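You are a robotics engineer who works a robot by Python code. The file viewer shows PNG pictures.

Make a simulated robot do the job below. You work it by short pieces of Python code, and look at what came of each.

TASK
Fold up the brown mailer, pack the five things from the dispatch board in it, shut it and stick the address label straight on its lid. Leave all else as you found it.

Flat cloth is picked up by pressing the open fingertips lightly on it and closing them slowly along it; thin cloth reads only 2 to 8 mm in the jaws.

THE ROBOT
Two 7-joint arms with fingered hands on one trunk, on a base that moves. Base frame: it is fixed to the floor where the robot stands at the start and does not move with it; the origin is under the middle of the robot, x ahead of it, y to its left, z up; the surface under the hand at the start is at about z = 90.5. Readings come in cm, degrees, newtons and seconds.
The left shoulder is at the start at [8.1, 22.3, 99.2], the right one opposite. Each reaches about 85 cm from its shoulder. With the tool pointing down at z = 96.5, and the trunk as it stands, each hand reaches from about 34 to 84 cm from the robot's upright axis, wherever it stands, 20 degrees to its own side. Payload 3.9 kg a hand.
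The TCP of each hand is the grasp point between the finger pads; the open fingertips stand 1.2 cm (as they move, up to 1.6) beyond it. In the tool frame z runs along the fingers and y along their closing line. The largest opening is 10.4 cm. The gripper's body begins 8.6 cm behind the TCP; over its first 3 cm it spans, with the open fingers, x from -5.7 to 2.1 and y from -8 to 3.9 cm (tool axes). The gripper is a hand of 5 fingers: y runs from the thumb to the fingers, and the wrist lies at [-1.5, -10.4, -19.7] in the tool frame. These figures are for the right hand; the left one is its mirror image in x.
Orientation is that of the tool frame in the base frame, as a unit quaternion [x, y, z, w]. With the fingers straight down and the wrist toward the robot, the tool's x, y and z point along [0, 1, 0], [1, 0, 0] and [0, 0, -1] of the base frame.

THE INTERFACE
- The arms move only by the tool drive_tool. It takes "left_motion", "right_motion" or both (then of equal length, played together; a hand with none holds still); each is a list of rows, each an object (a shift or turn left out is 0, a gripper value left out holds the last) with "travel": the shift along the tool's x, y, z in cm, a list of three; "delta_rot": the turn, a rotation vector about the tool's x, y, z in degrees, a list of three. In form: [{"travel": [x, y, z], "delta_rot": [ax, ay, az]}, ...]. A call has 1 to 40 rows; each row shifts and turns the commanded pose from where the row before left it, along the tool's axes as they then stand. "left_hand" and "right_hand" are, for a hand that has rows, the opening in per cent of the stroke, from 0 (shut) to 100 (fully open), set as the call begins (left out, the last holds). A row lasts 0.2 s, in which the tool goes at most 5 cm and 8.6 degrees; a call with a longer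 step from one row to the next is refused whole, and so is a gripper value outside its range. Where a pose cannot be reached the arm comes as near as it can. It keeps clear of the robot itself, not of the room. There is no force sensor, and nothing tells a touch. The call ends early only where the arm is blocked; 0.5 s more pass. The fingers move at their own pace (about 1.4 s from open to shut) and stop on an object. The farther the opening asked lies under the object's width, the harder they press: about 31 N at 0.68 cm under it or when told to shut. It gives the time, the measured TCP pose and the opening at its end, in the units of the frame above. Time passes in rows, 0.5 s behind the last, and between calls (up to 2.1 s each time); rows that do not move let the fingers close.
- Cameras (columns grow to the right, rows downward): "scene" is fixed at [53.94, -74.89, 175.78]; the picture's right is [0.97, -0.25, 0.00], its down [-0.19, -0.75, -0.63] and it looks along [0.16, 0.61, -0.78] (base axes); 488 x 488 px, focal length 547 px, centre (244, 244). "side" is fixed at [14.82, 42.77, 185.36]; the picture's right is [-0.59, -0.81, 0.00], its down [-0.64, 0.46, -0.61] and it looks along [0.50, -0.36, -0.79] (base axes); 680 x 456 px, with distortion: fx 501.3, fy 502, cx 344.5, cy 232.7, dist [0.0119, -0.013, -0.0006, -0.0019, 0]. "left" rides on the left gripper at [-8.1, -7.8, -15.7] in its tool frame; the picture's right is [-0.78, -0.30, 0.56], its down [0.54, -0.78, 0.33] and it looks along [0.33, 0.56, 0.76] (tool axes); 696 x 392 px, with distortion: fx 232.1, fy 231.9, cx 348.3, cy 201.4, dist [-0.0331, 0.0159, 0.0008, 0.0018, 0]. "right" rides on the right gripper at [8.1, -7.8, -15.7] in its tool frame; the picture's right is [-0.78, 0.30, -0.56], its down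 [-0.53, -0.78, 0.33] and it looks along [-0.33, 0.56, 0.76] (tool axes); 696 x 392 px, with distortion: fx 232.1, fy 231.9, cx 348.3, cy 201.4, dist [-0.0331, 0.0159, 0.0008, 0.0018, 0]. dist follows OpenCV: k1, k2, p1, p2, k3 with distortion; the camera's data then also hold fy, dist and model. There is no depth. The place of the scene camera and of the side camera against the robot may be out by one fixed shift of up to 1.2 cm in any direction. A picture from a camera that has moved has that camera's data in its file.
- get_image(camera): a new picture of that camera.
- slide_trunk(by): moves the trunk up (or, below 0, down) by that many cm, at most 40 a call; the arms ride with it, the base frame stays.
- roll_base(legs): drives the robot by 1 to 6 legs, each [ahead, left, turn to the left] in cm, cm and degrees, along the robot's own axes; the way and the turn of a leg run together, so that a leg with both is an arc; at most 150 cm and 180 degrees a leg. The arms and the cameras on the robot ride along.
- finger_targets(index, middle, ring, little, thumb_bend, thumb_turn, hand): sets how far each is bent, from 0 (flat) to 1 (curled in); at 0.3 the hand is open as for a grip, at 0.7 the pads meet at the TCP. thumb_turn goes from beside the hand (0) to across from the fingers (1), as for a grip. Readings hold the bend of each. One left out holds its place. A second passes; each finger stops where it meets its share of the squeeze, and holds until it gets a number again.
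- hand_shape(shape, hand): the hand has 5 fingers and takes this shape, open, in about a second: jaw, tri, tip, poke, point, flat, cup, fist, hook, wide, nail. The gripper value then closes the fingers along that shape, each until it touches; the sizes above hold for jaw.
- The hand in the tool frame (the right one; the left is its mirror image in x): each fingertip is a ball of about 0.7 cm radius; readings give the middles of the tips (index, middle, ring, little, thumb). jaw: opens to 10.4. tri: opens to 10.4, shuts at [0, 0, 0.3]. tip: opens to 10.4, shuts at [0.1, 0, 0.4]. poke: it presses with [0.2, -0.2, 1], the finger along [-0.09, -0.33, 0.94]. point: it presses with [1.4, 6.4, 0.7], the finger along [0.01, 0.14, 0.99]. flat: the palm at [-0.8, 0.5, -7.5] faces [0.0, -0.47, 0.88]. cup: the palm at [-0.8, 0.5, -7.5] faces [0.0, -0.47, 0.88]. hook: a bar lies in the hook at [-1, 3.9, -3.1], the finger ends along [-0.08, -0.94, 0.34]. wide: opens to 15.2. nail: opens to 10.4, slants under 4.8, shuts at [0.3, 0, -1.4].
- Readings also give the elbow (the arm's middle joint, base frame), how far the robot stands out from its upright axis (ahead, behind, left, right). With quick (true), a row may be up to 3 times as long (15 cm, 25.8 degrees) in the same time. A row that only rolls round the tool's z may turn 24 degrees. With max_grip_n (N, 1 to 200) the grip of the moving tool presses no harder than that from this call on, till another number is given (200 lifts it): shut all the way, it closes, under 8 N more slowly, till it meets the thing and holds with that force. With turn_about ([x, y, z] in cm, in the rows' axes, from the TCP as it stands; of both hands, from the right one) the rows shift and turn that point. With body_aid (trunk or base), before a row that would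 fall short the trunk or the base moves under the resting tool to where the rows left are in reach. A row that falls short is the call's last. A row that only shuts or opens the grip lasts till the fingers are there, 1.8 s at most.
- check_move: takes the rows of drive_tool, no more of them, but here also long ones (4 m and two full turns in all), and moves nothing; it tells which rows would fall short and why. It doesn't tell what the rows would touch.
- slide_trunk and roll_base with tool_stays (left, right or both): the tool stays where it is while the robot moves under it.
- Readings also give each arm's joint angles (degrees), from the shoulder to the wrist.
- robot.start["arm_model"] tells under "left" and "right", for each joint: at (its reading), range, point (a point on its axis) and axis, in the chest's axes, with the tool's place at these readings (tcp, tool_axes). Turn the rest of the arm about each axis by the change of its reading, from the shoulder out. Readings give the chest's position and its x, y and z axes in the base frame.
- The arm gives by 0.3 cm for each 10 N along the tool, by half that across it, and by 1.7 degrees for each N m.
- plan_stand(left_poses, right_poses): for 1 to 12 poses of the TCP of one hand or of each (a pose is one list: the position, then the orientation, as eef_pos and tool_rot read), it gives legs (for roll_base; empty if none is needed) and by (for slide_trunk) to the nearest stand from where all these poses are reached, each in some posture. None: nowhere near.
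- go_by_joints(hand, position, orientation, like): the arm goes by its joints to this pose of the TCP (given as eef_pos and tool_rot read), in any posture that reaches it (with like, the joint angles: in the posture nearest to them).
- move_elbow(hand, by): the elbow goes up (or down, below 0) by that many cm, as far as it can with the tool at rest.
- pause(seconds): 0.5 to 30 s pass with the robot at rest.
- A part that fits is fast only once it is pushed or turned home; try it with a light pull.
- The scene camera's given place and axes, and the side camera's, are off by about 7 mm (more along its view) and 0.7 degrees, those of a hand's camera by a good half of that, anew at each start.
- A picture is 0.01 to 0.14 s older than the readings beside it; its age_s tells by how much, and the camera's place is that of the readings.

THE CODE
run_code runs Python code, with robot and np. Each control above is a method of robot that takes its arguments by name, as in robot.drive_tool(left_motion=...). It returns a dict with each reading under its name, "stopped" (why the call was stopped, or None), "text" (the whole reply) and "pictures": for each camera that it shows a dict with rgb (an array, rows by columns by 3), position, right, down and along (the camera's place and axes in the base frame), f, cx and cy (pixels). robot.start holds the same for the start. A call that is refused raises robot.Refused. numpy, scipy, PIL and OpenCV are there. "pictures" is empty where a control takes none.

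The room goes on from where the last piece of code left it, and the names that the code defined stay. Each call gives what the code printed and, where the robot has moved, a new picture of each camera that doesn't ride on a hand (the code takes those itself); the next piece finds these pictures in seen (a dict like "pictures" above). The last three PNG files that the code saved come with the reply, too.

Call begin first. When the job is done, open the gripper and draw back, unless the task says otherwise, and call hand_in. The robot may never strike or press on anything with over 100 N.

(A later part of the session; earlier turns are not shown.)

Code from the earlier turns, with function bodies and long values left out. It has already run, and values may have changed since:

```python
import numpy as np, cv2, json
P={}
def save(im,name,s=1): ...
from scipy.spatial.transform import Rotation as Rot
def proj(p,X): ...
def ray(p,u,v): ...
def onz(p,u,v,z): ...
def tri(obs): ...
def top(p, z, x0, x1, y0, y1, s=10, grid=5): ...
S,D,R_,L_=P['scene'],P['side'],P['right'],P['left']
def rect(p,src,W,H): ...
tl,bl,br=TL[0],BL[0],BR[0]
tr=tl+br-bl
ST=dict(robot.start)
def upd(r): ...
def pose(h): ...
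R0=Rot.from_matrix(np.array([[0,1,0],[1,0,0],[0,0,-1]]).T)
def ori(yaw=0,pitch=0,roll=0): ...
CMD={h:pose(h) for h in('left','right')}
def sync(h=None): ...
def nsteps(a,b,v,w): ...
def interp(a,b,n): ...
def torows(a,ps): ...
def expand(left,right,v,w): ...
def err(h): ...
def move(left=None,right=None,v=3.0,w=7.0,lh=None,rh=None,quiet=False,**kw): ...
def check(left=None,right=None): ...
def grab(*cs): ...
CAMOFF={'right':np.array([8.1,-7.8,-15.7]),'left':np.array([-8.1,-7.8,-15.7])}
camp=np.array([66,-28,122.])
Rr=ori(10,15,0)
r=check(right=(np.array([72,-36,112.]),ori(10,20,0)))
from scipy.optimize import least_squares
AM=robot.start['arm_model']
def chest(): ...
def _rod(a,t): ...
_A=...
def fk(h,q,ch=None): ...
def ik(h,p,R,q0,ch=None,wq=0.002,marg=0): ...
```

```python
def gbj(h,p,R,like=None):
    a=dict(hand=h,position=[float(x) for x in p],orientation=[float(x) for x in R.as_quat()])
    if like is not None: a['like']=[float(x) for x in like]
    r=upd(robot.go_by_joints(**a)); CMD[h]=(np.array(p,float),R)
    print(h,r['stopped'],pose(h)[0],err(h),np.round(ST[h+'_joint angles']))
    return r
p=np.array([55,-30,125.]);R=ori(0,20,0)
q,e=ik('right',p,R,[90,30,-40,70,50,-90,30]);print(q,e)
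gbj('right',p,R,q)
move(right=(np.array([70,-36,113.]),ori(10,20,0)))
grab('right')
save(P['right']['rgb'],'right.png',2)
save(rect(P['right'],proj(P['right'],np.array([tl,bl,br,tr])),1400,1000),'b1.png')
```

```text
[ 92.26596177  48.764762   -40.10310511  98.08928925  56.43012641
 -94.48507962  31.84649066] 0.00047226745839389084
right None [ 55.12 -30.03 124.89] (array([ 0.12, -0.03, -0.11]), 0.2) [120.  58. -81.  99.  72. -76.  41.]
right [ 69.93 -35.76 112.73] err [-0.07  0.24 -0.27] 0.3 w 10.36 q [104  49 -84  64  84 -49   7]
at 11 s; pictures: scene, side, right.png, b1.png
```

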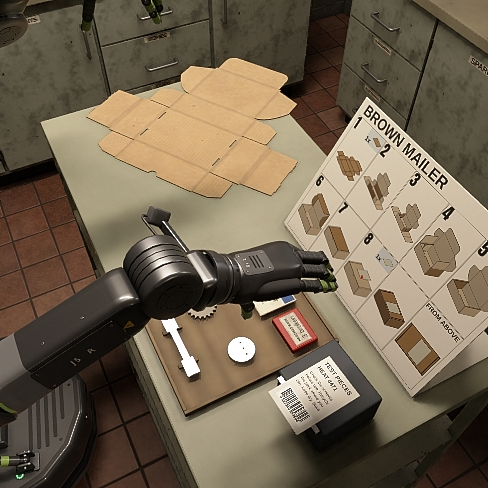

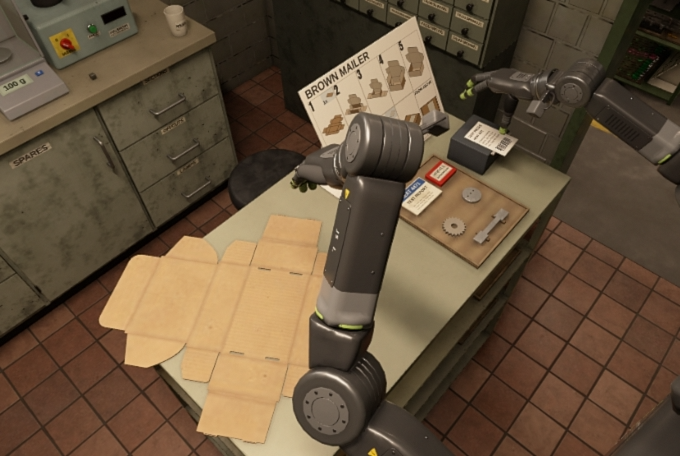

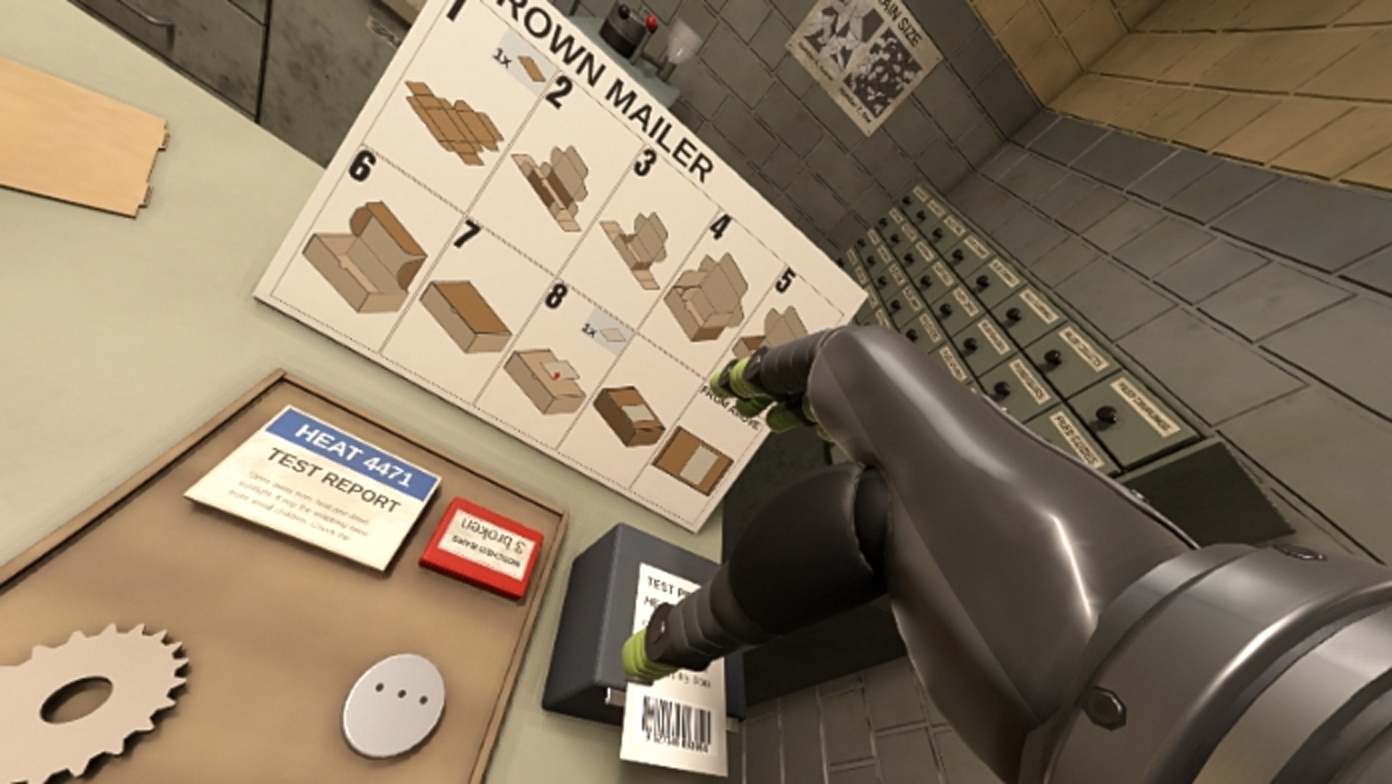

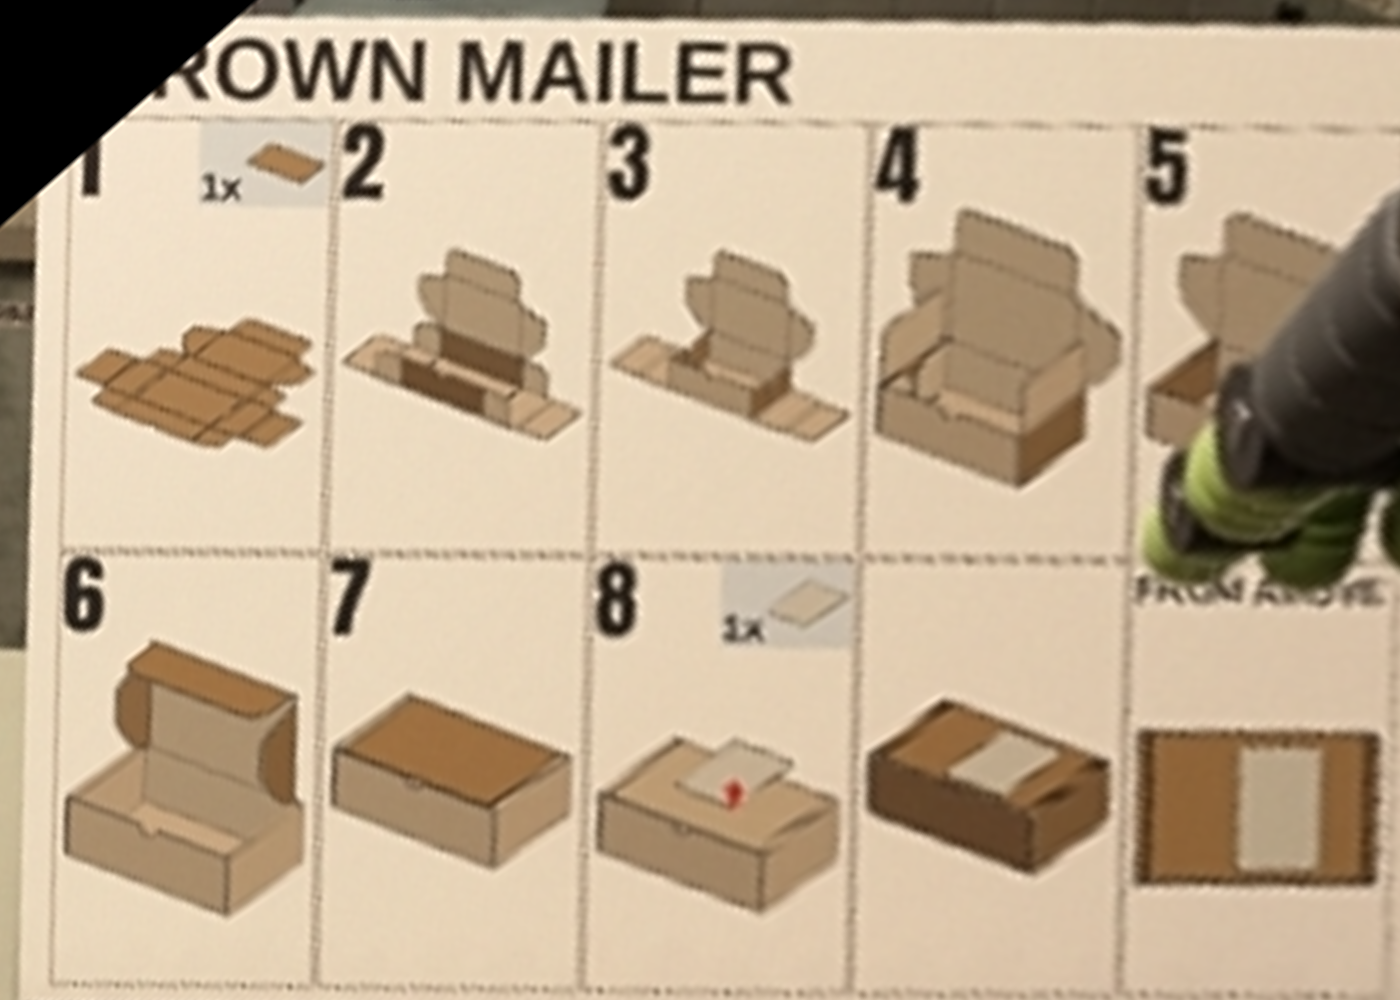

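```python
KEEP={'r0':P['right'],'s0':S,'d0':D,'r00':R_,'l00':L_}
a=np.array(S['along']); 
# tool x along the camera's view, tool y toward +x
xt=a/np.linalg.norm(a); yt=np.array([1,0,0.])-xt*xt[0]; yt/=np.linalg.norm(yt); zt=np.cross(xt,yt)
Rv=Rot.from_matrix(np.array([xt,yt,zt]).T)
pv=np.array(S['position'])+a*58+np.array([0,0,0])+zt*8
print(pv,zt)
print(ik('right',pv,Rv,ST['right_joint angles']))
check(right=[(np.array([60,-38,125.]),ori(0,10,0)),(pv,Rv)])
```

```text
[ 63.0518     -45.82728683 125.77593651] [ 0.         -0.78676085 -0.61725794]
(array([ 124.32211509,   38.37025399, -102.63930366,   64.63278589,
         46.93789526,  -84.35502165,    9.88671369]), np.float64(0.0005683711469386502))
every row is in reach
right fingertips at the last pose, as now bent (base frame): [[68.9, -46.3, 125.8], [68.7, -47.4, 127.1], [68.4, -48.1, 128.7], [68.0, -47.5, 131.0], [57.2, -45.4, 124.9]]
at 11 s; pictures: scene, side
```

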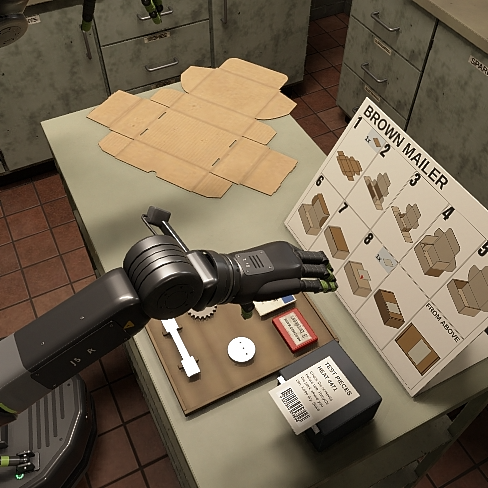

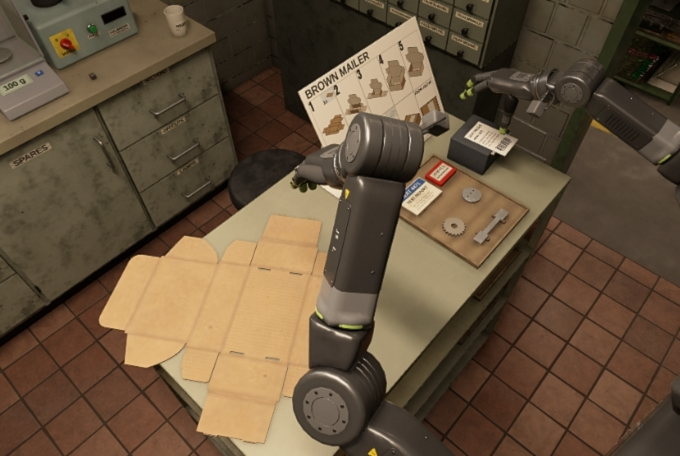

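```python
move(right=[(np.array([60,-38,125.]),ori(0,10,0)),(pv,Rv)])
def shape(h,s):
    return upd(robot.hand_shape(shape=s,hand=h))
def grip(h,val,n=1,**kw):
    a={h+'_motion':[{'travel':[0,0,0]}]*n,h+'_hand':val}; a.update(kw)
    return upd(robot.drive_tool(**a))
def fing(h,**kw):
    return upd(robot.finger_targets(hand=h,**kw))
def toolview(p,h,x=0,s=14,yr=(-13,13),zr=(-22,4)):
    pp,R=pose(h)
    H=int((zr[1]-zr[0])*s);W=int((yr[1]-yr[0])*s); r,c=np.mgrid[0:H,0:W]
    X=np.stack([np.full(r.shape,x,float),yr[0]+(c+.5)/s,zr[0]+(r+.5)/s],-1)@R.as_matrix().T+pp
    uv=proj(p,X).astype(np.float32); im=cv2.remap(p['rgb'],uv[...,0]-.5,uv[...,1]-.5,cv2.INTER_CUBIC)
    im=(255*(im/255.)**.6).astype(np.uint8)
    for t in ST[h+'_fingertips']: cv2.circle(im,(int((t[1]-yr[0])*s),int((t[2]-zr[0])*s)),2,(255,0,0),-1)
    for y in range(-10,11,5):
        for z in range(-20,5,5): cv2.drawMarker(im,(int((y-yr[0])*s),int((z-zr[0])*s)),(0,255,255),0,5)
    return im
ims=[];SH={}
for sname,g in [('jaw',100),('jaw',0),('nail',40),('nail',0),('poke',None),('point',None),('flat',None),('hook',None),('tip',30),('tri',20),('wide',None),('fist',None)]:
    if ST['right_shape']!=sname: shape('right',sname)
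    if g is not None: grip('right',g)
    grab('scene'); im=toolview(P['scene'],'right'); cv2.putText(im,f'{sname} {g}',(5,20),0,.7,(255,255,0),2); ims.append(im)
    SH[(sname,g)]=(ST['right_bend'],ST['right_fingertips']); print(sname,g,ST['right_width'],ST['right_bend'],ST['right_fingertips'])
save(np.vstack([np.hstack(ims[i:i+4]) for i in(0,4,8)]),'h.png')
```

```text
right [ 62.99 -45.88 125.76] err [-0.06 -0.05 -0.02] 0.1 w 10.36 q [ 125   39 -104   66   48  -84   11]
jaw 100 10.36 [0.3, 0.3, 0.3, 0.3, 0.3, 0.97] [[0.61, 5.81, 0.29], [-1.08, 5.92, 0.4], [-2.76, 5.92, -0.03], [-4.34, 5.69, -1.98], [-0.04, -5.92, 0.19]]
jaw 0 0.01 [0.7, 0.71, 0.71, 0.71, 0.7, 1.0] [[0.63, 0.38, 0.4], [-1.08, 0.23, 0.22], [-2.7, 0.41, 0.03], [-4.29, 0.61, -1.2], [-0.02, -0.48, 0.23]]
nail 40 4.14 [0.66, 0.93, 0.95, 0.96, 0.42, 1.0] [[0.29, 2.69, -1.38], [-0.85, -0.48, -4.72], [-2.52, -0.68, -5.48], [-3.63, -0.84, -6.15], [0.11, -2.72, -1.51]]
nail 0 0.0 [0.76, 0.93, 0.95, 0.96, 0.52, 1.0] [[0.43, 0.36, -1.31], [-0.85, -0.48, -4.72], [-2.52, -0.68, -5.48], [-3.64, -0.81, -6.09], [0.22, -0.66, -1.54]]
poke None 0.0 [0.66, 0.92, 0.92, 0.93, 1.0, 0.92] [[0.21, 0.53, 0.49], [-0.94, -0.39, -4.5], [-2.48, -0.64, -4.96], [-3.83, -0.84, -5.6], [1.27, 0.09, -3.92]]
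point None 0.0 [0.27, 0.97, 0.97, 0.96, 1.0, 0.56] [[1.31, 6.43, -0.15], [-1.01, -0.77, -5.14], [-2.51, -1.0, -5.84], [-3.74, -1.09, -6.08], [1.94, 3.4, -2.71]]
flat None 9.58 [0.03, 0.03, 0.08, 0.13, 0.33, 0.14] [[1.16, 9.23, -2.03], [-1.19, 10.14, -1.43], [-3.25, 8.94, -1.54], [-5.7, 6.71, -2.81], [4.25, 5.58, -4.69]]
hook None 3.99 [0.56, 0.5, 0.51, 0.62, 0.33, 0.14] [[0.75, 3.51, -1.49], [-0.98, 3.82, -1.05], [-2.85, 3.62, -1.28], [-4.68, 2.58, -2.79], [4.81, 5.05, -4.22]]
tip 30 3.11 [0.59, 0.93, 0.95, 0.96, 0.58, 1.0] [[-0.04, 2.05, 0.43], [-0.84, -0.39, -4.72], [-2.49, -0.81, -5.47], [-3.74, -0.89, -6.25], [0.04, -2.19, 0.19]]
tri 20 2.0 [0.62, 0.62, 0.95, 0.96, 0.63, 1.0] [[0.83, 1.61, 0.41], [-0.87, 1.74, 0.42], [-2.51, -0.63, -5.57], [-3.69, -0.81, -6.12], [0.0, -1.8, 0.32]]
wide None 15.05 [0.15, 0.17, 0.2, 0.11, 0.01, 1.0] [[0.59, 8.17, -1.38], [-1.04, 8.17, -1.23], [-2.78, 7.36, -1.1], [-4.63, 7.08, -2.97], [-0.12, -8.13, -1.35]]
fist None 0.02 [0.98, 0.96, 0.96, 0.95, 0.9, 0.64] [[0.55, -0.46, -5.52], [-0.99, -0.85, -5.26], [-2.5, -1.03, -5.59], [-3.68, -1.05, -6.01], [2.06, 2.21, -2.08]]
at 37 s; pictures: scene, side, h.png
```

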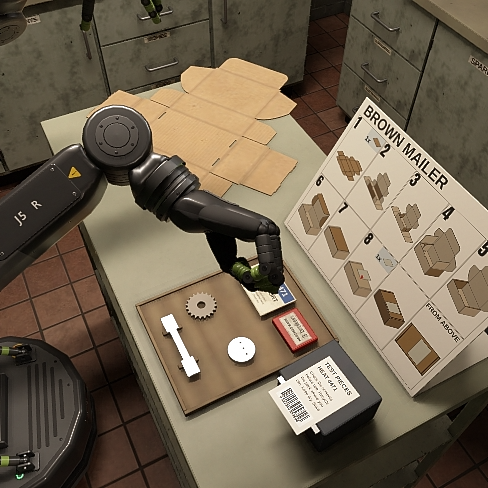

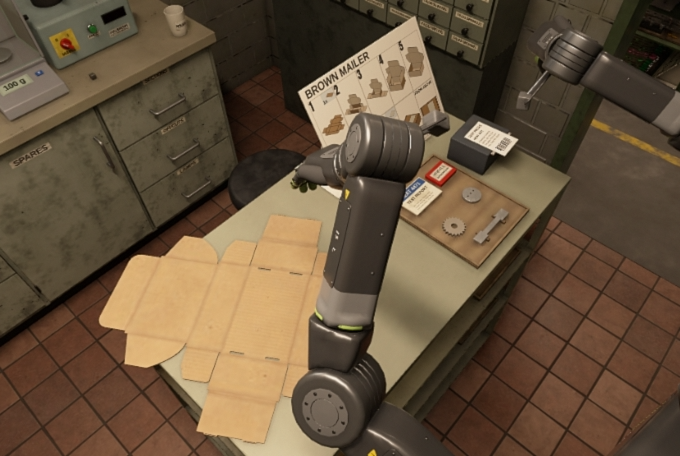

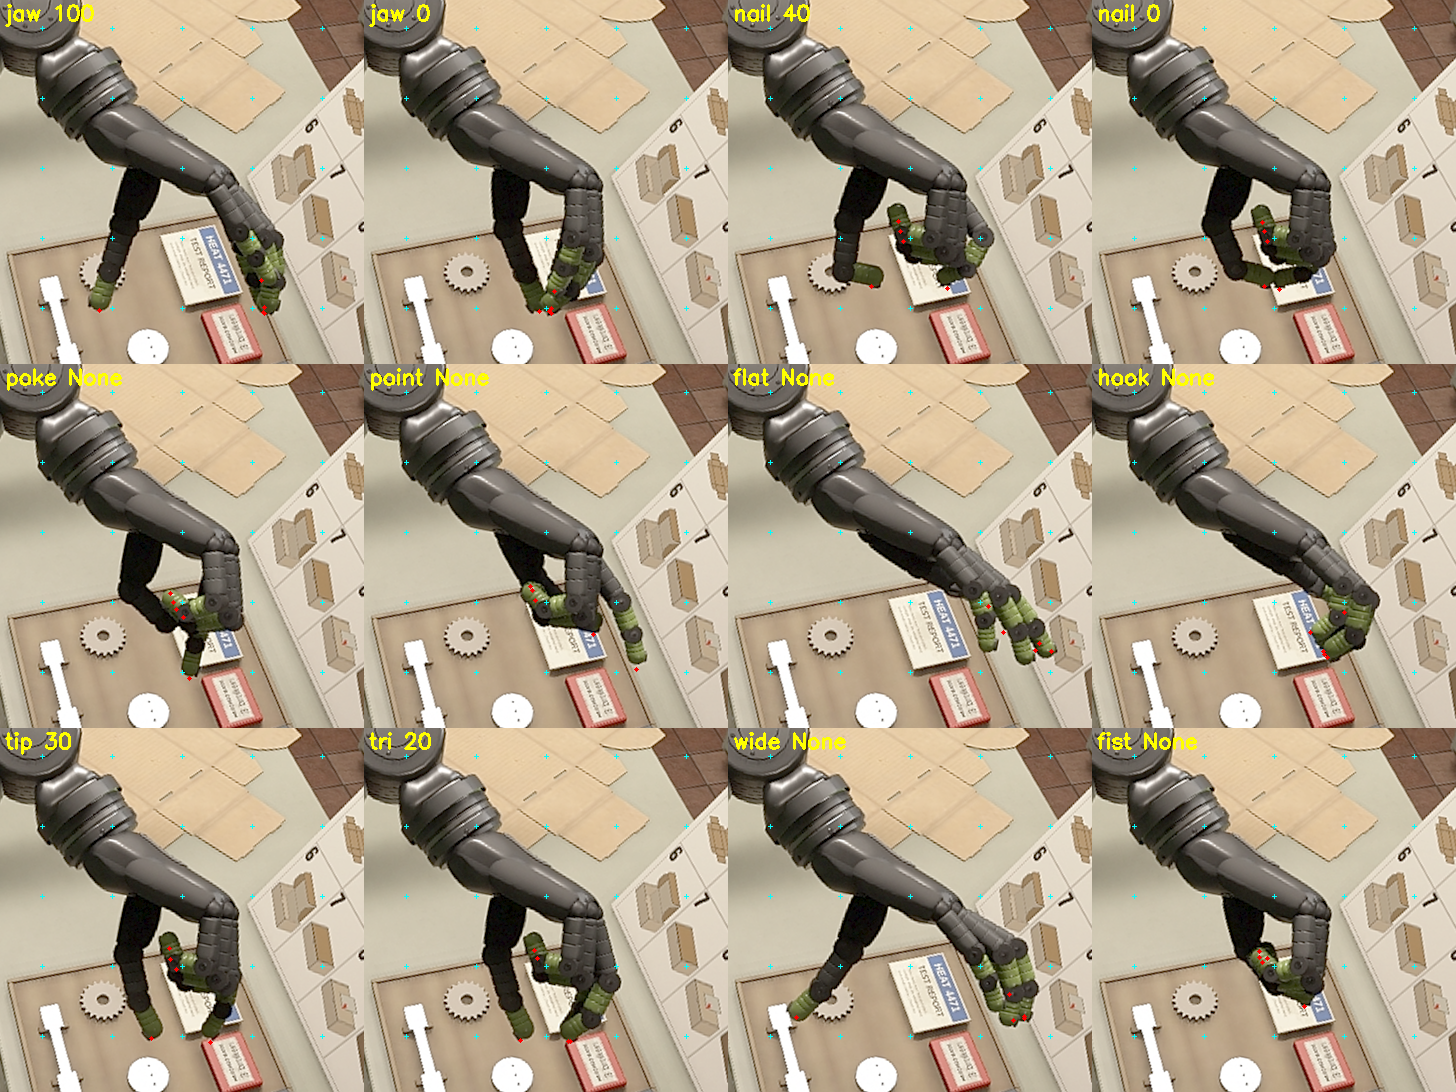

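```python
shape('right','jaw')
move(right=[(np.array([56,-28,122.]),ori(0,10,0))])
for z in (0,15,25,35):
    print(z,np.round(onz(S,290/3,1280/3,z),1),np.round(onz(S,235/3,1065/3,z),1),np.round(onz(KEEP['r00'],310/2,705/2,z),1),np.round(onz(KEEP['r00'],260/2,632/2,z),1))
print(tri([(S,65/3,1050/3),(KEEP['r00'],245/2,778/2)]))
TH=np.radians(12.4)
nT=np.array([np.cos(TH),np.sin(TH),0]);tT=np.array([-np.sin(TH),np.cos(TH),0]);ez=np.array([0,0,1.])
def T(n,t,z): return nT*n+tT*t+ez*z
def toT(X): X=np.asarray(X); return np.stack([X@nT,X@tT,X[...,2]],-1)
```

```text
right [ 55.75 -28.   121.99] err [-0.25  0.   -0.01] 0.1 w 9.71 q [120  53 -84  92  77 -80  40]
0 [24.   0.9  0. ] [19.9 28.6  0. ] [ 17.7 -18.3   0. ] [25.8 -3.3  0. ]
15 [26.5 -5.6 15. ] [22.8 19.8 15. ] [ 19.9 -18.   15. ] [27.1 -4.7 15. ]
25 [28.2 -9.9 25. ] [24.7 13.9 25. ] [ 21.4 -17.8  25. ] [27.9 -5.7 25. ]
35 [ 29.9 -14.2  35. ] [26.7  8.  35. ] [ 22.8 -17.6  35. ] [28.8 -6.7 35. ]
(array([ 25.51442802, -16.00913043,  82.1387613 ]), [np.float64(0.09827640189060097), np.float64(0.09827640189060334)])
at 40 s; pictures: scene, side
```

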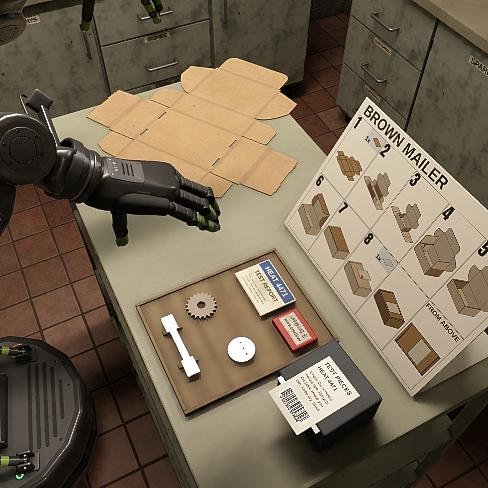

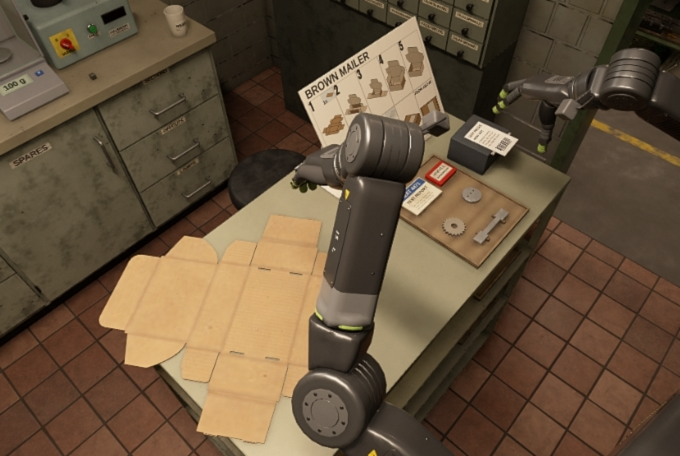

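```python
def roll(legs,**kw):
    r=upd(robot.roll_base(legs=legs,**kw)); sync(); print(r['stopped'],ST['robot x, y, heading']); return r
roll([[0,0,12.4],[3,7,0]])
print(toT(pose('left')[0]),toT(pose('right')[0]))
def oT(yaw=0,pitch=0,roll=0): return ori(12.4+yaw,pitch,roll)
check(left=(T(58,30,115),oT(0,10)),right=(T(58,-12,115),oT(0,10)))
```

```text
None [1.4, 7.3, 12.5]
[ 59.04855567  20.77481826 127.6       ] [ 58.78322583 -20.9003938  122.09      ]
every row is in reach
left fingertips at the last pose, as now bent (base frame): [[55.8, 42.5, 115.9], [55.6, 44.1, 115.8], [55.2, 45.8, 116.2], [54.3, 47.1, 118.0], [44.4, 40.6, 113.9]]
right fingertips at the last pose, as now bent (base frame): [[64.7, 2.4, 115.6], [65.3, 0.8, 115.6], [65.5, -0.8, 116.0], [65.4, -2.4, 117.8], [53.6, -0.6, 113.8]]
at 44 s; pictures: scene, side
```

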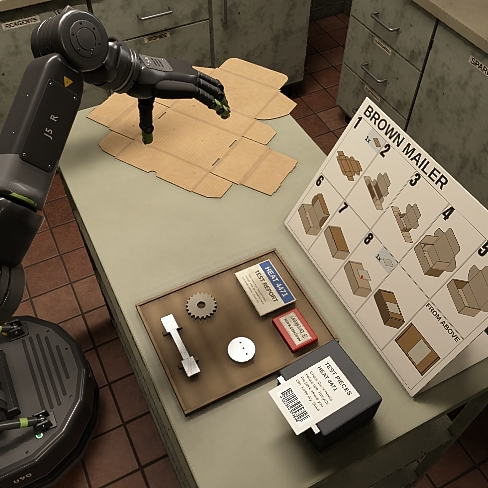

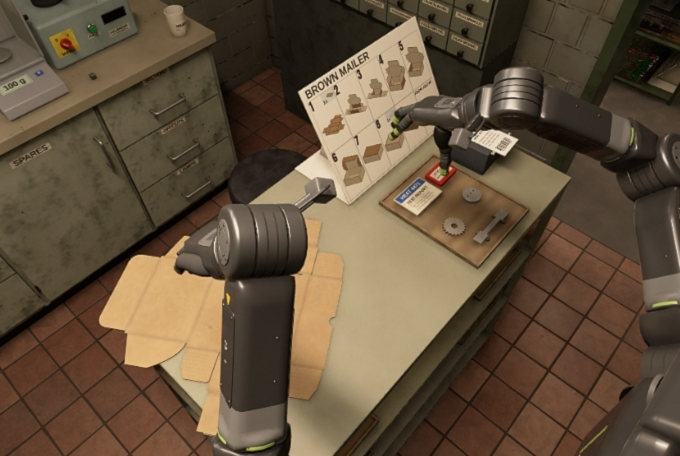

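```python
CAL=[]
def ok(left=None,right=None):
    out=expand(left,right,1e3,170)
    r=robot.check_move(**{h+'_motion':torows(CMD[h],out[h]) for h in out})
    if 'fall short' in r['text']: print(r['text'].split('\n')[0][:400]); return False
    return True
def calshot(h):
    p=grab(h)[0]; CAL.append((h,p,pose(h)))
move(right=(T(52,-30,120),oT(0,10)),quiet=True)
for (n,t,z,y,pi,ro) in [(58,28,115,0,10,0),(65,25,108,-20,0,0),(55,15,112,20,10,0),(62,35,110,-50,5,0),(70,15,112,0,-10,-20),(52,22,106,0,25,20),(68,5,108,10,0,0),(55,8,118,-50,10,0),(60,2,112,-70,5,0)]:
    tg=(T(n,t,z),oT(y,pi,ro))
    if ok(left=tg): move(left=tg,quiet=True); calshot('left')
move(left=[(T(55,20,118),oT(0,15)),(T(50,45,120),oT(0,15))])
for (n,t,z,y,pi,ro) in [(58,-12,115,0,10,0),(60,0,110,40,0,0),(55,5,112,10,10,0),(62,-8,108,70,5,0),(70,8,112,50,-5,0),(52,-2,106,50,20,-20),(58,-22,108,10,-5,0),(55,-30,112,0,0,20),(58,-36,110,30,0,0)]:
    tg=(T(n,t,z),oT(y,pi,ro))
    if ok(right=tg): move(right=tg,quiet=True); calshot('right')
move(right=(T(45,-32,120),oT(0,15)))
grab('scene','side');KEEP['s1']=P['scene'];KEEP['d1']=P['side']
print(len(CAL))
ims=[cv2.resize(c[1]['rgb'],None,fx=.5,fy=.5,interpolation=cv2.INTER_AREA) for c in CAL]
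while len(ims)%4: ims.append(ims[0]*0)
save(np.vstack([np.hstack(ims[i:i+4]) for i in range(0,len(ims),4)]),'c.png')
```

```text
left [ 39.05  55.19 120.39] err [-0.12  0.5   0.39] 0.3 w 10.38 q [101  76 -59 109  77 -82  31]
right hand would fall short: row 1 (row 1: the arm is stretched; short by 1.6 cm and 2.0 degrees; no clear posture reaches the last pose from here; it does with the base 10.0 cm ahead and 0.0 to the left; it does with the tool turned by [27.0, -14.0, 0.0] degrees about the base axes; with body_aid the robot looks for a place from which the rows are in reach)
right [ 50.84 -21.73 120.06] err [ 0.02 -0.14  0.06] 0.1 w 9.71 q [108  84 -64 116  82 -82  32]
17
at 95 s; pictures: scene, side, c.png
```

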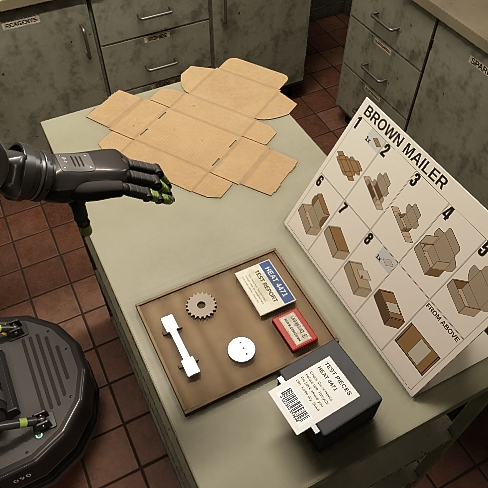

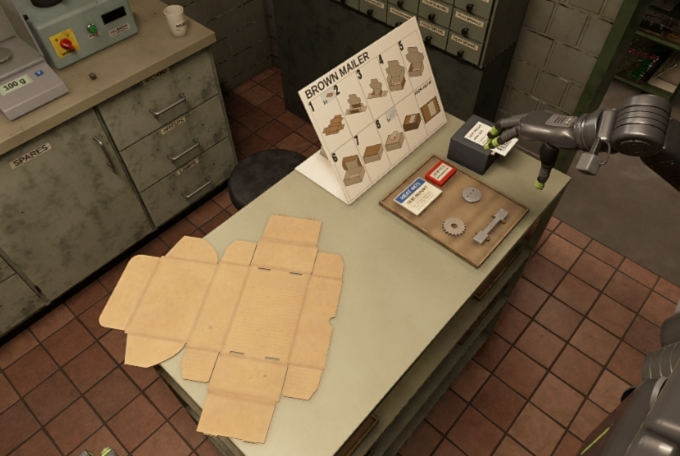

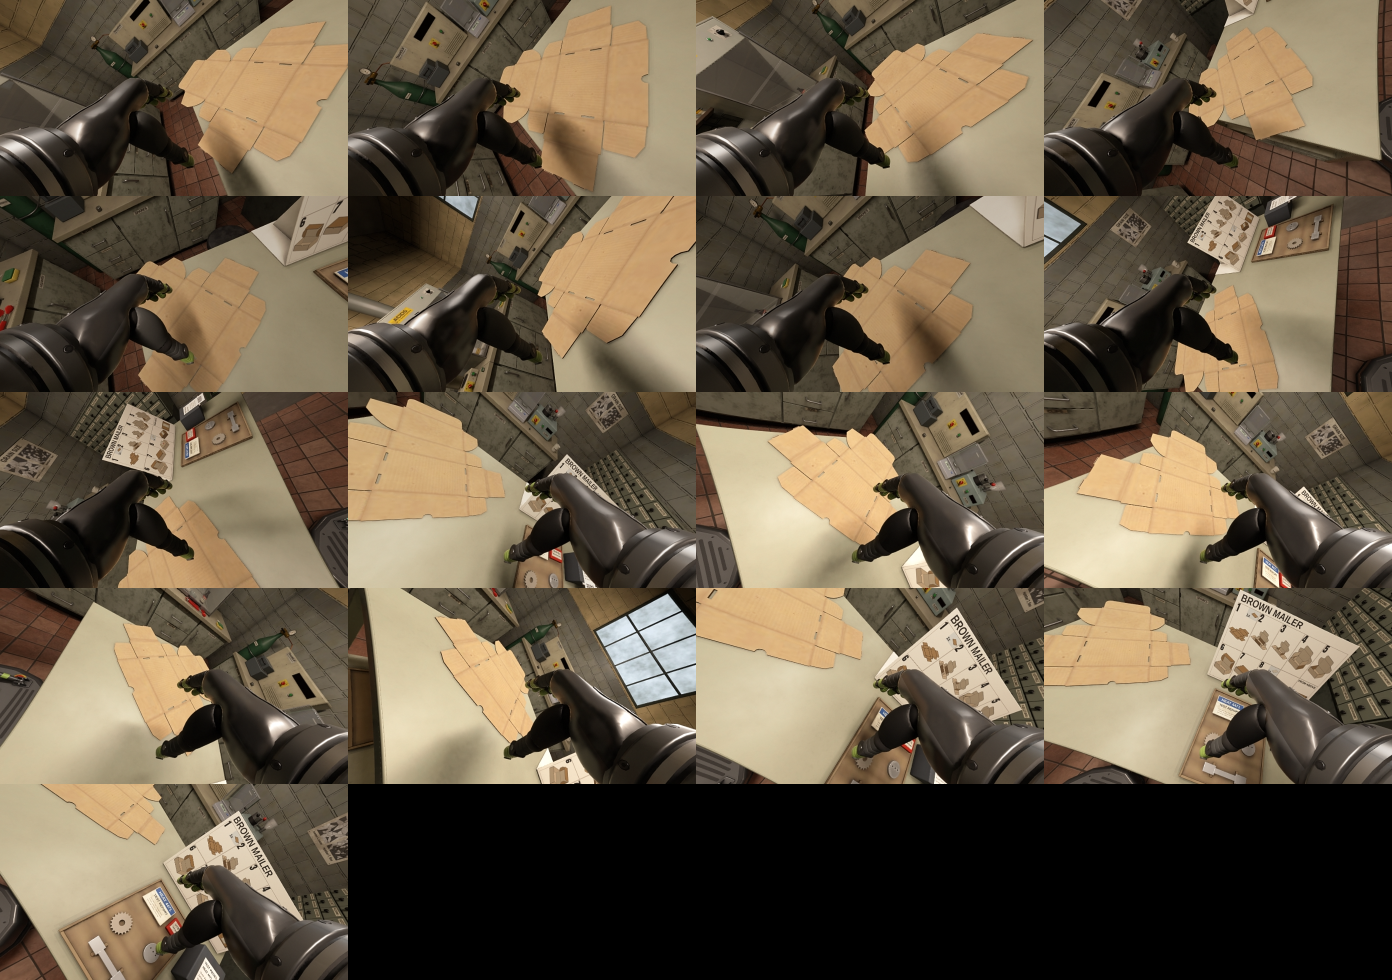

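```python
VW=[(h,p) for h,p,_ in CAL]+[('right',KEEP['r0']),('right',KEEP['r00']),('left',KEEP['l00']),('scene',KEEP['s1']),('side',KEEP['d1'])]
sift=cv2.SIFT_create(contrastThreshold=0.015)
def normxy(p,uv):
    if 'dist' in p:
        K=np.array([[p['f'],0,p['cx']],[0,p['fy'],p['cy']],[0,0,1]])
        return cv2.undistortPointsIter(uv.reshape(-1,1,2).astype(float),K,np.array(p['dist']),None,None,(3,100,1e-9))[:,0]
    return (uv-[p['cx'],p['cy']])/p['f']
def camR(p): return Rot.from_matrix(np.array([p['right'],p['down'],p['along']]).T).as_matrix()
FE=[]
mk=np.full((392,696),255,np.uint8); cv2.fillPoly(mk,[np.array([(345,175),(440,150),(600,260),(696,265),(696,392),(490,392),(440,310),(300,355),(300,310),(380,225),(345,200)])],0)
for h,p in VW:
    g=cv2.cvtColor(p['rgb'],cv2.COLOR_RGB2GRAY); g=(255*(g/255.)**.7).astype(np.uint8)
    m=mk if h=='right' else mk[:,::-1].copy() if h=='left' else None
    k,d=sift.detectAndCompute(g,m); uv=np.array([x.pt for x in k])+0.25
    xy=normxy(p,uv); v=np.c_[xy,np.ones(len(xy))]; v/=np.linalg.norm(v,axis=1)[:,None]
    d=np.sqrt(d/d.sum(1,keepdims=True)).astype(np.float32)
    FE.append((v,d))
bf=cv2.BFMatcher()
def epi(o1,d1,o2,d2):
    b=o2-o1; b=b/np.linalg.norm(b); n1=np.cross(b,d1); n2=np.cross(b,d2)
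    return (n1*d2).sum(1)/np.sqrt((n1**2).sum(1)+(n2**2).sum(1))
MT=[]
for i in range(len(VW)):
    for j in range(i+1,len(VW)):
        ms=[a for a,b in bf.knnMatch(FE[i][1],FE[j][1],k=2) if a.distance<.75*b.distance]
        if not ms: continue
        a=FE[i][0][[m.queryIdx for m in ms]];b=FE[j][0][[m.trainIdx for m in ms]]
        e=epi(VW[i][1]['position'],a@camR(VW[i][1]).T,VW[j][1]['position'],b@camR(VW[j][1]).T)
        g=np.abs(e)<.03
        if g.sum()>=4: MT.append((i,j,a[g],b[g]))
print(sum(len(m[2]) for m in MT),[sum(len(m[2]) for m in MT if k in m[:2]) for k in range(len(VW))])
NAMES=['left','right','scene','side']
def resid(x):
    C=[]
    for k,(h,p) in enumerate(VW):
        c=x[6*NAMES.index(h):][:6]; R=camR(p)
        C.append((p['position']+R@c[:3],R@Rot.from_rotvec(np.radians(c[3:])).as_matrix()))
    return np.concatenate([epi(C[i][0],a@C[i][1].T,C[j][0],b@C[j][1].T)*232/0.4 for i,j,a,b in MT]+[x/0.7])
s=least_squares(resid,np.zeros(24),loss='cauchy')
print(np.round(s.x.reshape(4,6),2),np.median(np.abs(resid(s.x*0)))*.4,np.median(np.abs(s.fun))*.4)
print(np.round(np.sqrt(np.diag(np.linalg.inv(s.jac.T@s.jac))).reshape(4,6),2))
XC=s.x.reshape(4,6).copy()
```

```text
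9532 [988, 902, 800, 467, 527, 551, 777, 1103, 952, 1328, 930, 1183, 559, 508, 952, 1085, 1188, 987, 555, 1072, 724, 926]
[[ 0.11  0.04  0.49  0.   -0.45 -0.03]
 [-0.22 -0.44  0.37  0.15 -0.21 -0.36]
 [-0.25  0.44 -0.35 -0.2   0.47  0.2 ]
 [ 0.05 -0.13  0.8   0.13 -0.12 -0.01]] 0.7164127238118289 0.20896349602916375
[[0.03 0.02 0.02 0.02 0.02 0.01]
 [0.02 0.02 0.02 0.01 0.02 0.01]
 [0.09 0.05 0.13 0.02 0.04 0.04]
 [0.1  0.1  0.1  0.04 0.04 0.03]]
at 95 s; pictures: none, as the robot has not moved
```

```python
def fix(p,c):
    p=dict(p)
    if p.get('fixed'): return p
    x=XC[NAMES.index(c)]; R=camR(p); p['position']=p['position']+R@x[:3]
    R=R@Rot.from_rotvec(np.radians(x[3:])).as_matrix(); p['right'],p['down'],p['along']=R.T; p['fixed']=True
    return p
def grab(*cs):
    for c in cs: P[c]=fix(robot.get_image(camera=c)['pictures'][c],c)
    return [P[c] for c in cs]
VF=[fix(p,h) for h,p in VW]
def planeview(p,o,ex,ey,xr,yr,s=10,grid=5,gam=1,lab=True):
    # picture: right = ex, up = ey
    W=int((xr[1]-xr[0])*s);H=int((yr[1]-yr[0])*s); r,c=np.mgrid[0:H,0:W]
    X=o+(xr[0]+(c+.5)/s)[...,None]*ex+(yr[1]-(r+.5)/s)[...,None]*ey
    uv=proj(p,X).astype(np.float32); im=cv2.remap(p['rgb'],uv[...,0]-.5,uv[...,1]-.5,cv2.INTER_CUBIC)
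    if gam!=1: im=(255*(im/255.)**gam).astype(np.uint8)
    if grid:
        ov=im.copy()
        for x in np.arange(np.ceil(xr[0]/grid)*grid,xr[1],grid):
            cc=int((x-xr[0])*s); cv2.line(ov,(cc,0),(cc,H),(0,255,255),1)
            for I in(im,ov): cv2.putText(I,'%g'%x,(cc+2,12),0,.45,(0,255,255),1)
        for y in np.arange(np.ceil(yr[0]/grid)*grid,yr[1],grid):
            rr=int((yr[1]-y)*s); cv2.line(ov,(0,rr),(W,rr),(0,255,255),1)
            for I in(im,ov): cv2.putText(I,'%g'%y,(2,rr-2),0,.45,(0,255,255),1)
        im=cv2.addWeighted(im,.72,ov,.28,0)
    return im
a=np.radians(45); ey=np.array([np.cos(a),np.sin(a),0]); ex=np.array([np.sin(a),-np.cos(a),0])
# height of the mailer's top by agreement of the views
def edges(im):
    f=im.astype(float); m=(f[...,0]-f[...,1])/(f.sum(-1)+30); return cv2.GaussianBlur(np.clip(m,0.02,.08),(0,0),1)
for z in np.arange(90.2,91.6,.2):
    E=[edges(planeview(VF[k],np.array([66.3,26,z]),ex,ey,(0,28),(-17,8),10,0)) for k in (0,1,2,3,9,11,20,21)]
    print(round(z,1),np.mean(np.std(E,0)))
save(planeview(VF[1],np.array([66.3,26,90.8]),ex,ey,(-28,28),(-17,36),22,5),'t1.png')
save(cv2.resize(VF[5]['rgb'][:,340:],None,fx=3,fy=3,interpolation=cv2.INTER_CUBIC),'t2.png')
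```

```text
90.2 0.0054854855836416385
90.4 0.005299564011543939
90.6 0.005191765594128526
90.8 0.005207451664830582
91.0 0.005364814617045998
91.2 0.005585844401748382
91.4 0.005830302788881063
at 95 s; pictures: t1.png, t2.png
```

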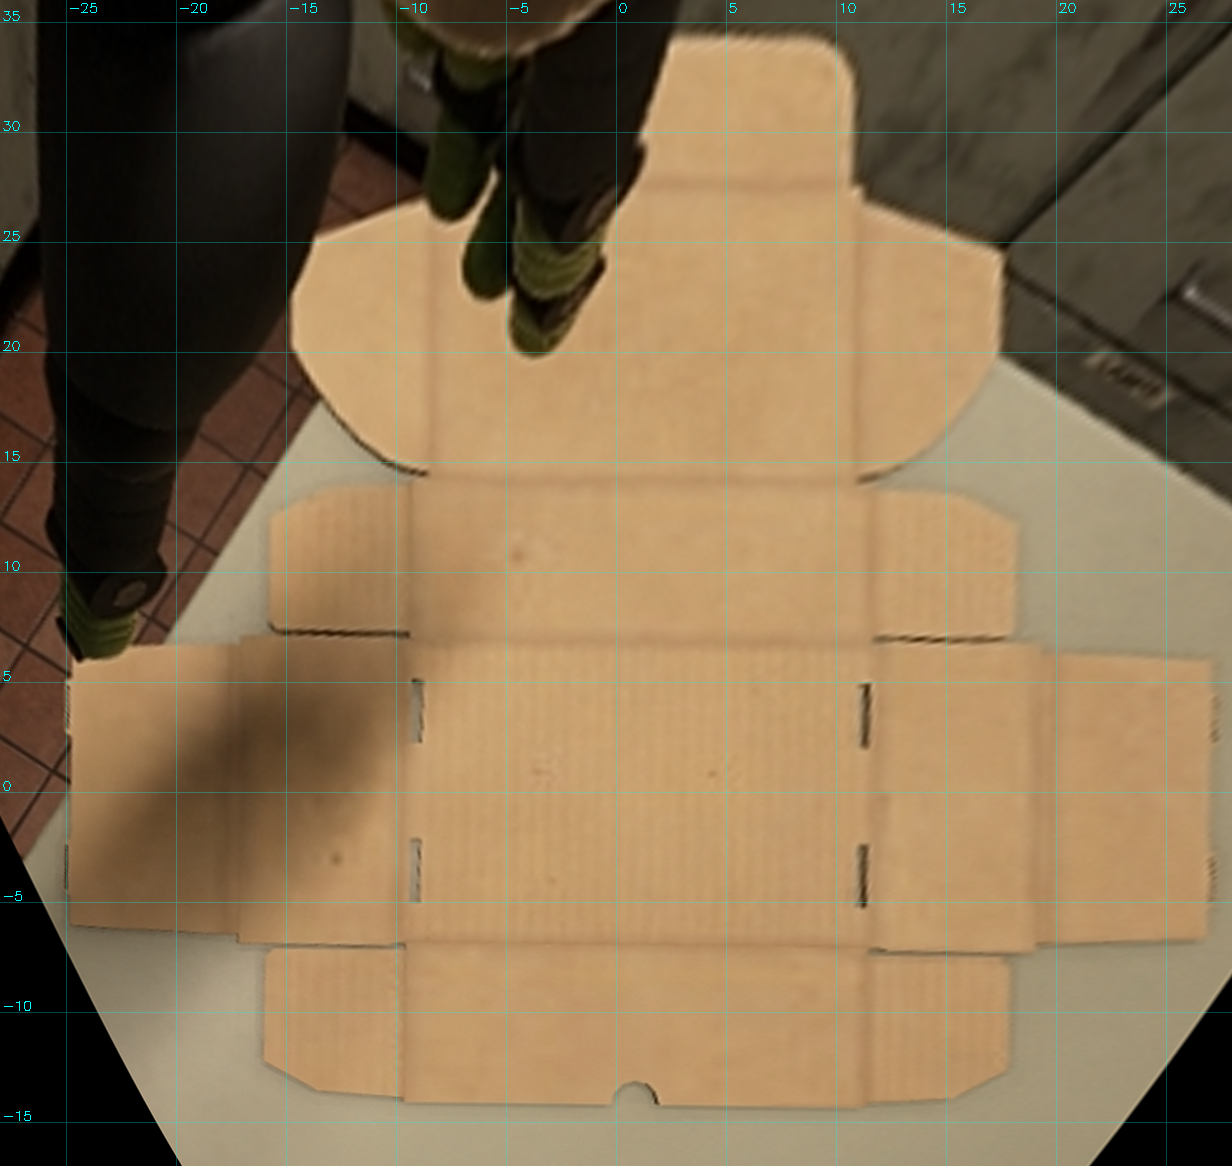

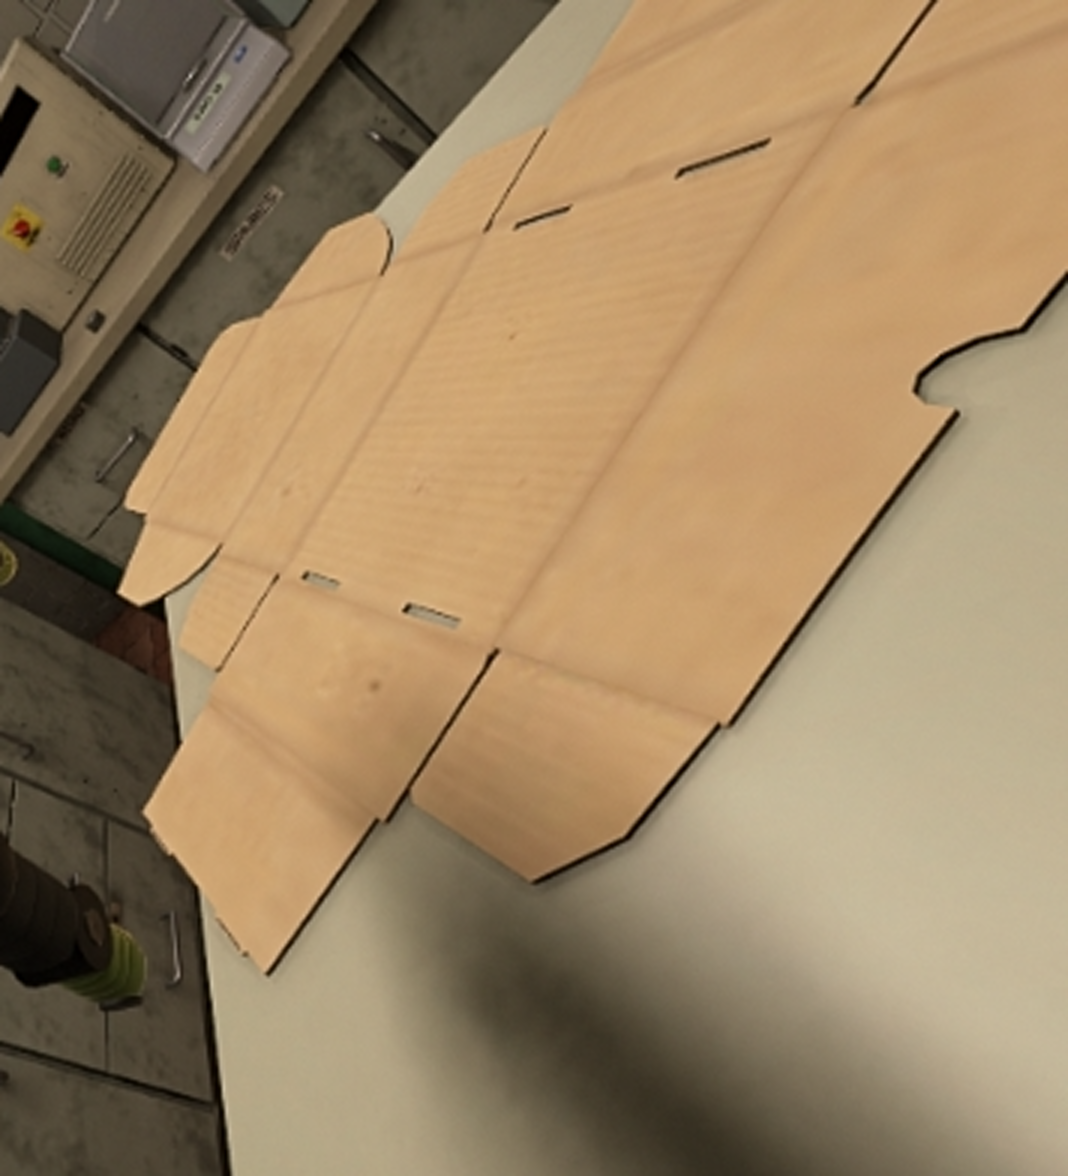

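```python
def mir(pts,sx=1,sy=1): return [(x*sx,y*sy) for x,y in pts]
PAN={}
def addp(n,par,hp,out,poly): PAN[n]=dict(par=par,hp=np.array([*hp,0.]) if hp else None,out=np.array([*out,0.]) if out else None,poly=np.c_[np.array(poly,float),np.zeros(len(poly))])
def build():
    PAN.clear()
    addp('base',None,None,None,[(-10.7,-6.9),(10.7,-6.9),(10.7,6.9),(-10.7,6.9)])
    notch=[(1.05*np.cos(a),-14.2+1.05*np.sin(a)) for a in np.linspace(np.pi,0,6)]
    addp('F','base',(0,-6.9),(0,-1),[(10.5,-6.9),(-10.5,-6.9),(-10.5,-14.2)]+notch+[(10.5,-14.2)])
    addp('B','base',(0,6.9),(0,1),[(10.5,6.9),(-10.5,6.9),(-10.5,14.2),(10.5,14.2)])
    ear=[(10.5,13.95),(10.5,7.2),(16.4,7.3),(16.9,7.7),(16.9,12.4),(14.5,13.7)]
    addp('L','B',(0,14.2),(0,1),[(9.7,14.2),(-9.7,14.2),(-9.7,27.6),(9.7,27.6)])
    cr=[(7.5+2*np.cos(a),32.4+2*np.sin(a)) for a in np.linspace(0,np.pi/2,5)]
    addp('LT','L',(0,27.6),(0,1),[(-9.5,27.6),(9.5,27.6)]+cr+mir(cr[::-1],-1))
    for s,k in((1,'R'),(-1,'L')):
        addp('F'+k,'F',(10.5*s,0),(s,0),mir(ear,s,-1)); addp('B'+k,'B',(10.5*s,0),(s,0),mir(ear,s,1))
        addp('L'+k,'L',(9.7*s,0),(s,0),mir([(9.7,27.0),(9.7,14.35),(11.2,14.8),(12.8,15.8),(14.6,17.8),(16.1,20.3),(16.2,24.7)],s))
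        addp('S'+k,'base',(10.7*s,0),(s,0),mir([(10.7,6.95),(10.7,-6.95),(18.1,-6.95),(18.1,6.95)],s))
        addp('P'+k,'S'+k,(18.1*s,0),(s,0),mir([(18.1,6.6),(18.1,-6.6),(18.7,-6.6),(18.7,6.6)],s))
        addp('I'+k,'P'+k,(18.7*s,0),(s,0),mir([(18.7,6.6),(18.7,-6.6),(25.8,-6.35),(25.8,6.35)],s))
build()
HN=[n for n in PAN if n!='base']
def frames(M):
    Rb=Rot.from_euler('zxy',[0,M.get('rx',0),M.get('ry',0)],degrees=True).as_matrix()
    Fm={'base':(_rod(ez,np.radians(M['yaw']-90))@Rb,np.array([M['x'],M['y'],M['z']]))}
    for n in HN:
        p=PAN[n];R,t=Fm[p['par']]; ax=np.cross(p['out'],ez)
        Ri=_rod(ax,np.radians(M[n])); Fm[n]=(R@Ri,t+R@(p['hp']-Ri@p['hp']))
    return Fm
def mp(M,n,x,y,z=0):
    R,t=frames(M)[n]; return R@np.array([x,y,z],float)+t
def polys(M):
    Fm=frames(M); return {n:PAN[n]['poly']@Fm[n][0].T+Fm[n][1] for n in PAN}
SLOTS=[[(s*10.1,u*2.25,0),(s*10.1,u*5.05,0)] for s in(1,-1) for u in (1,-1)]
def draw(p,M,s=2,box=None,pad=25,col=(0,255,255),extra=None,gam=.85,size=None):
    Q={n:proj(p,X) for n,X in polys(M).items()}
    H,W=p['rgb'].shape[:2]
    if box is None:
        A=np.vstack(list(Q.values())); box=[max(0,A[:,0].min()-pad),max(0,A[:,1].min()-pad),min(W,A[:,0].max()+pad),min(H,A[:,1].max()+pad)]
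    x0,y0,x1,y1=[int(b) for b in box]
    if size: s=size/(y1-y0)
    im=cv2.resize(p['rgb'][y0:y1,x0:x1],(int(round((x1-x0)*s)),int(round((y1-y0)*s))),interpolation=cv2.INTER_CUBIC)
    im=(255*(im/255.)**gam).astype(np.uint8); ov=im.copy()
    if col:
        for n,X in polys(M).items():
            Y=np.vstack([np.linspace(X[i],X[(i+1)%len(X)],5) for i in range(len(X))])
            if ((Y-p['position'])@p['along']).min()<2: continue
            cv2.polylines(ov,[((proj(p,Y)-[x0,y0])*s*16-8).astype(np.int32)],True,col,1,cv2.LINE_AA,4)
        im=cv2.addWeighted(im,.45,ov,.55,0)
    for X in (extra or []):
        u=(proj(p,np.array(X))-[x0,y0])*s; cv2.circle(im,(int(u[0]),int(u[1])),3,(255,0,0),-1)
    return im
def hcat(ims):
    H=max(i.shape[0] for i in ims); return np.hstack([np.pad(i,((0,H-i.shape[0]),(0,4),(0,0))) for i in ims])
def vcat(ims):
    W=max(i.shape[1] for i in ims); return np.vstack([np.pad(i,((0,4),(0,W-i.shape[1]),(0,0))) for i in ims])
from matplotlib.path import Path as MPath
```

```text
Traceback (most recent call last):
  File "code15", line 57, in <module>
    from matplotlib.path import Path as MPath
ModuleNotFoundError: No module named 'matplotlib'
at 95 s; pictures: none, as the robot has not moved
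```

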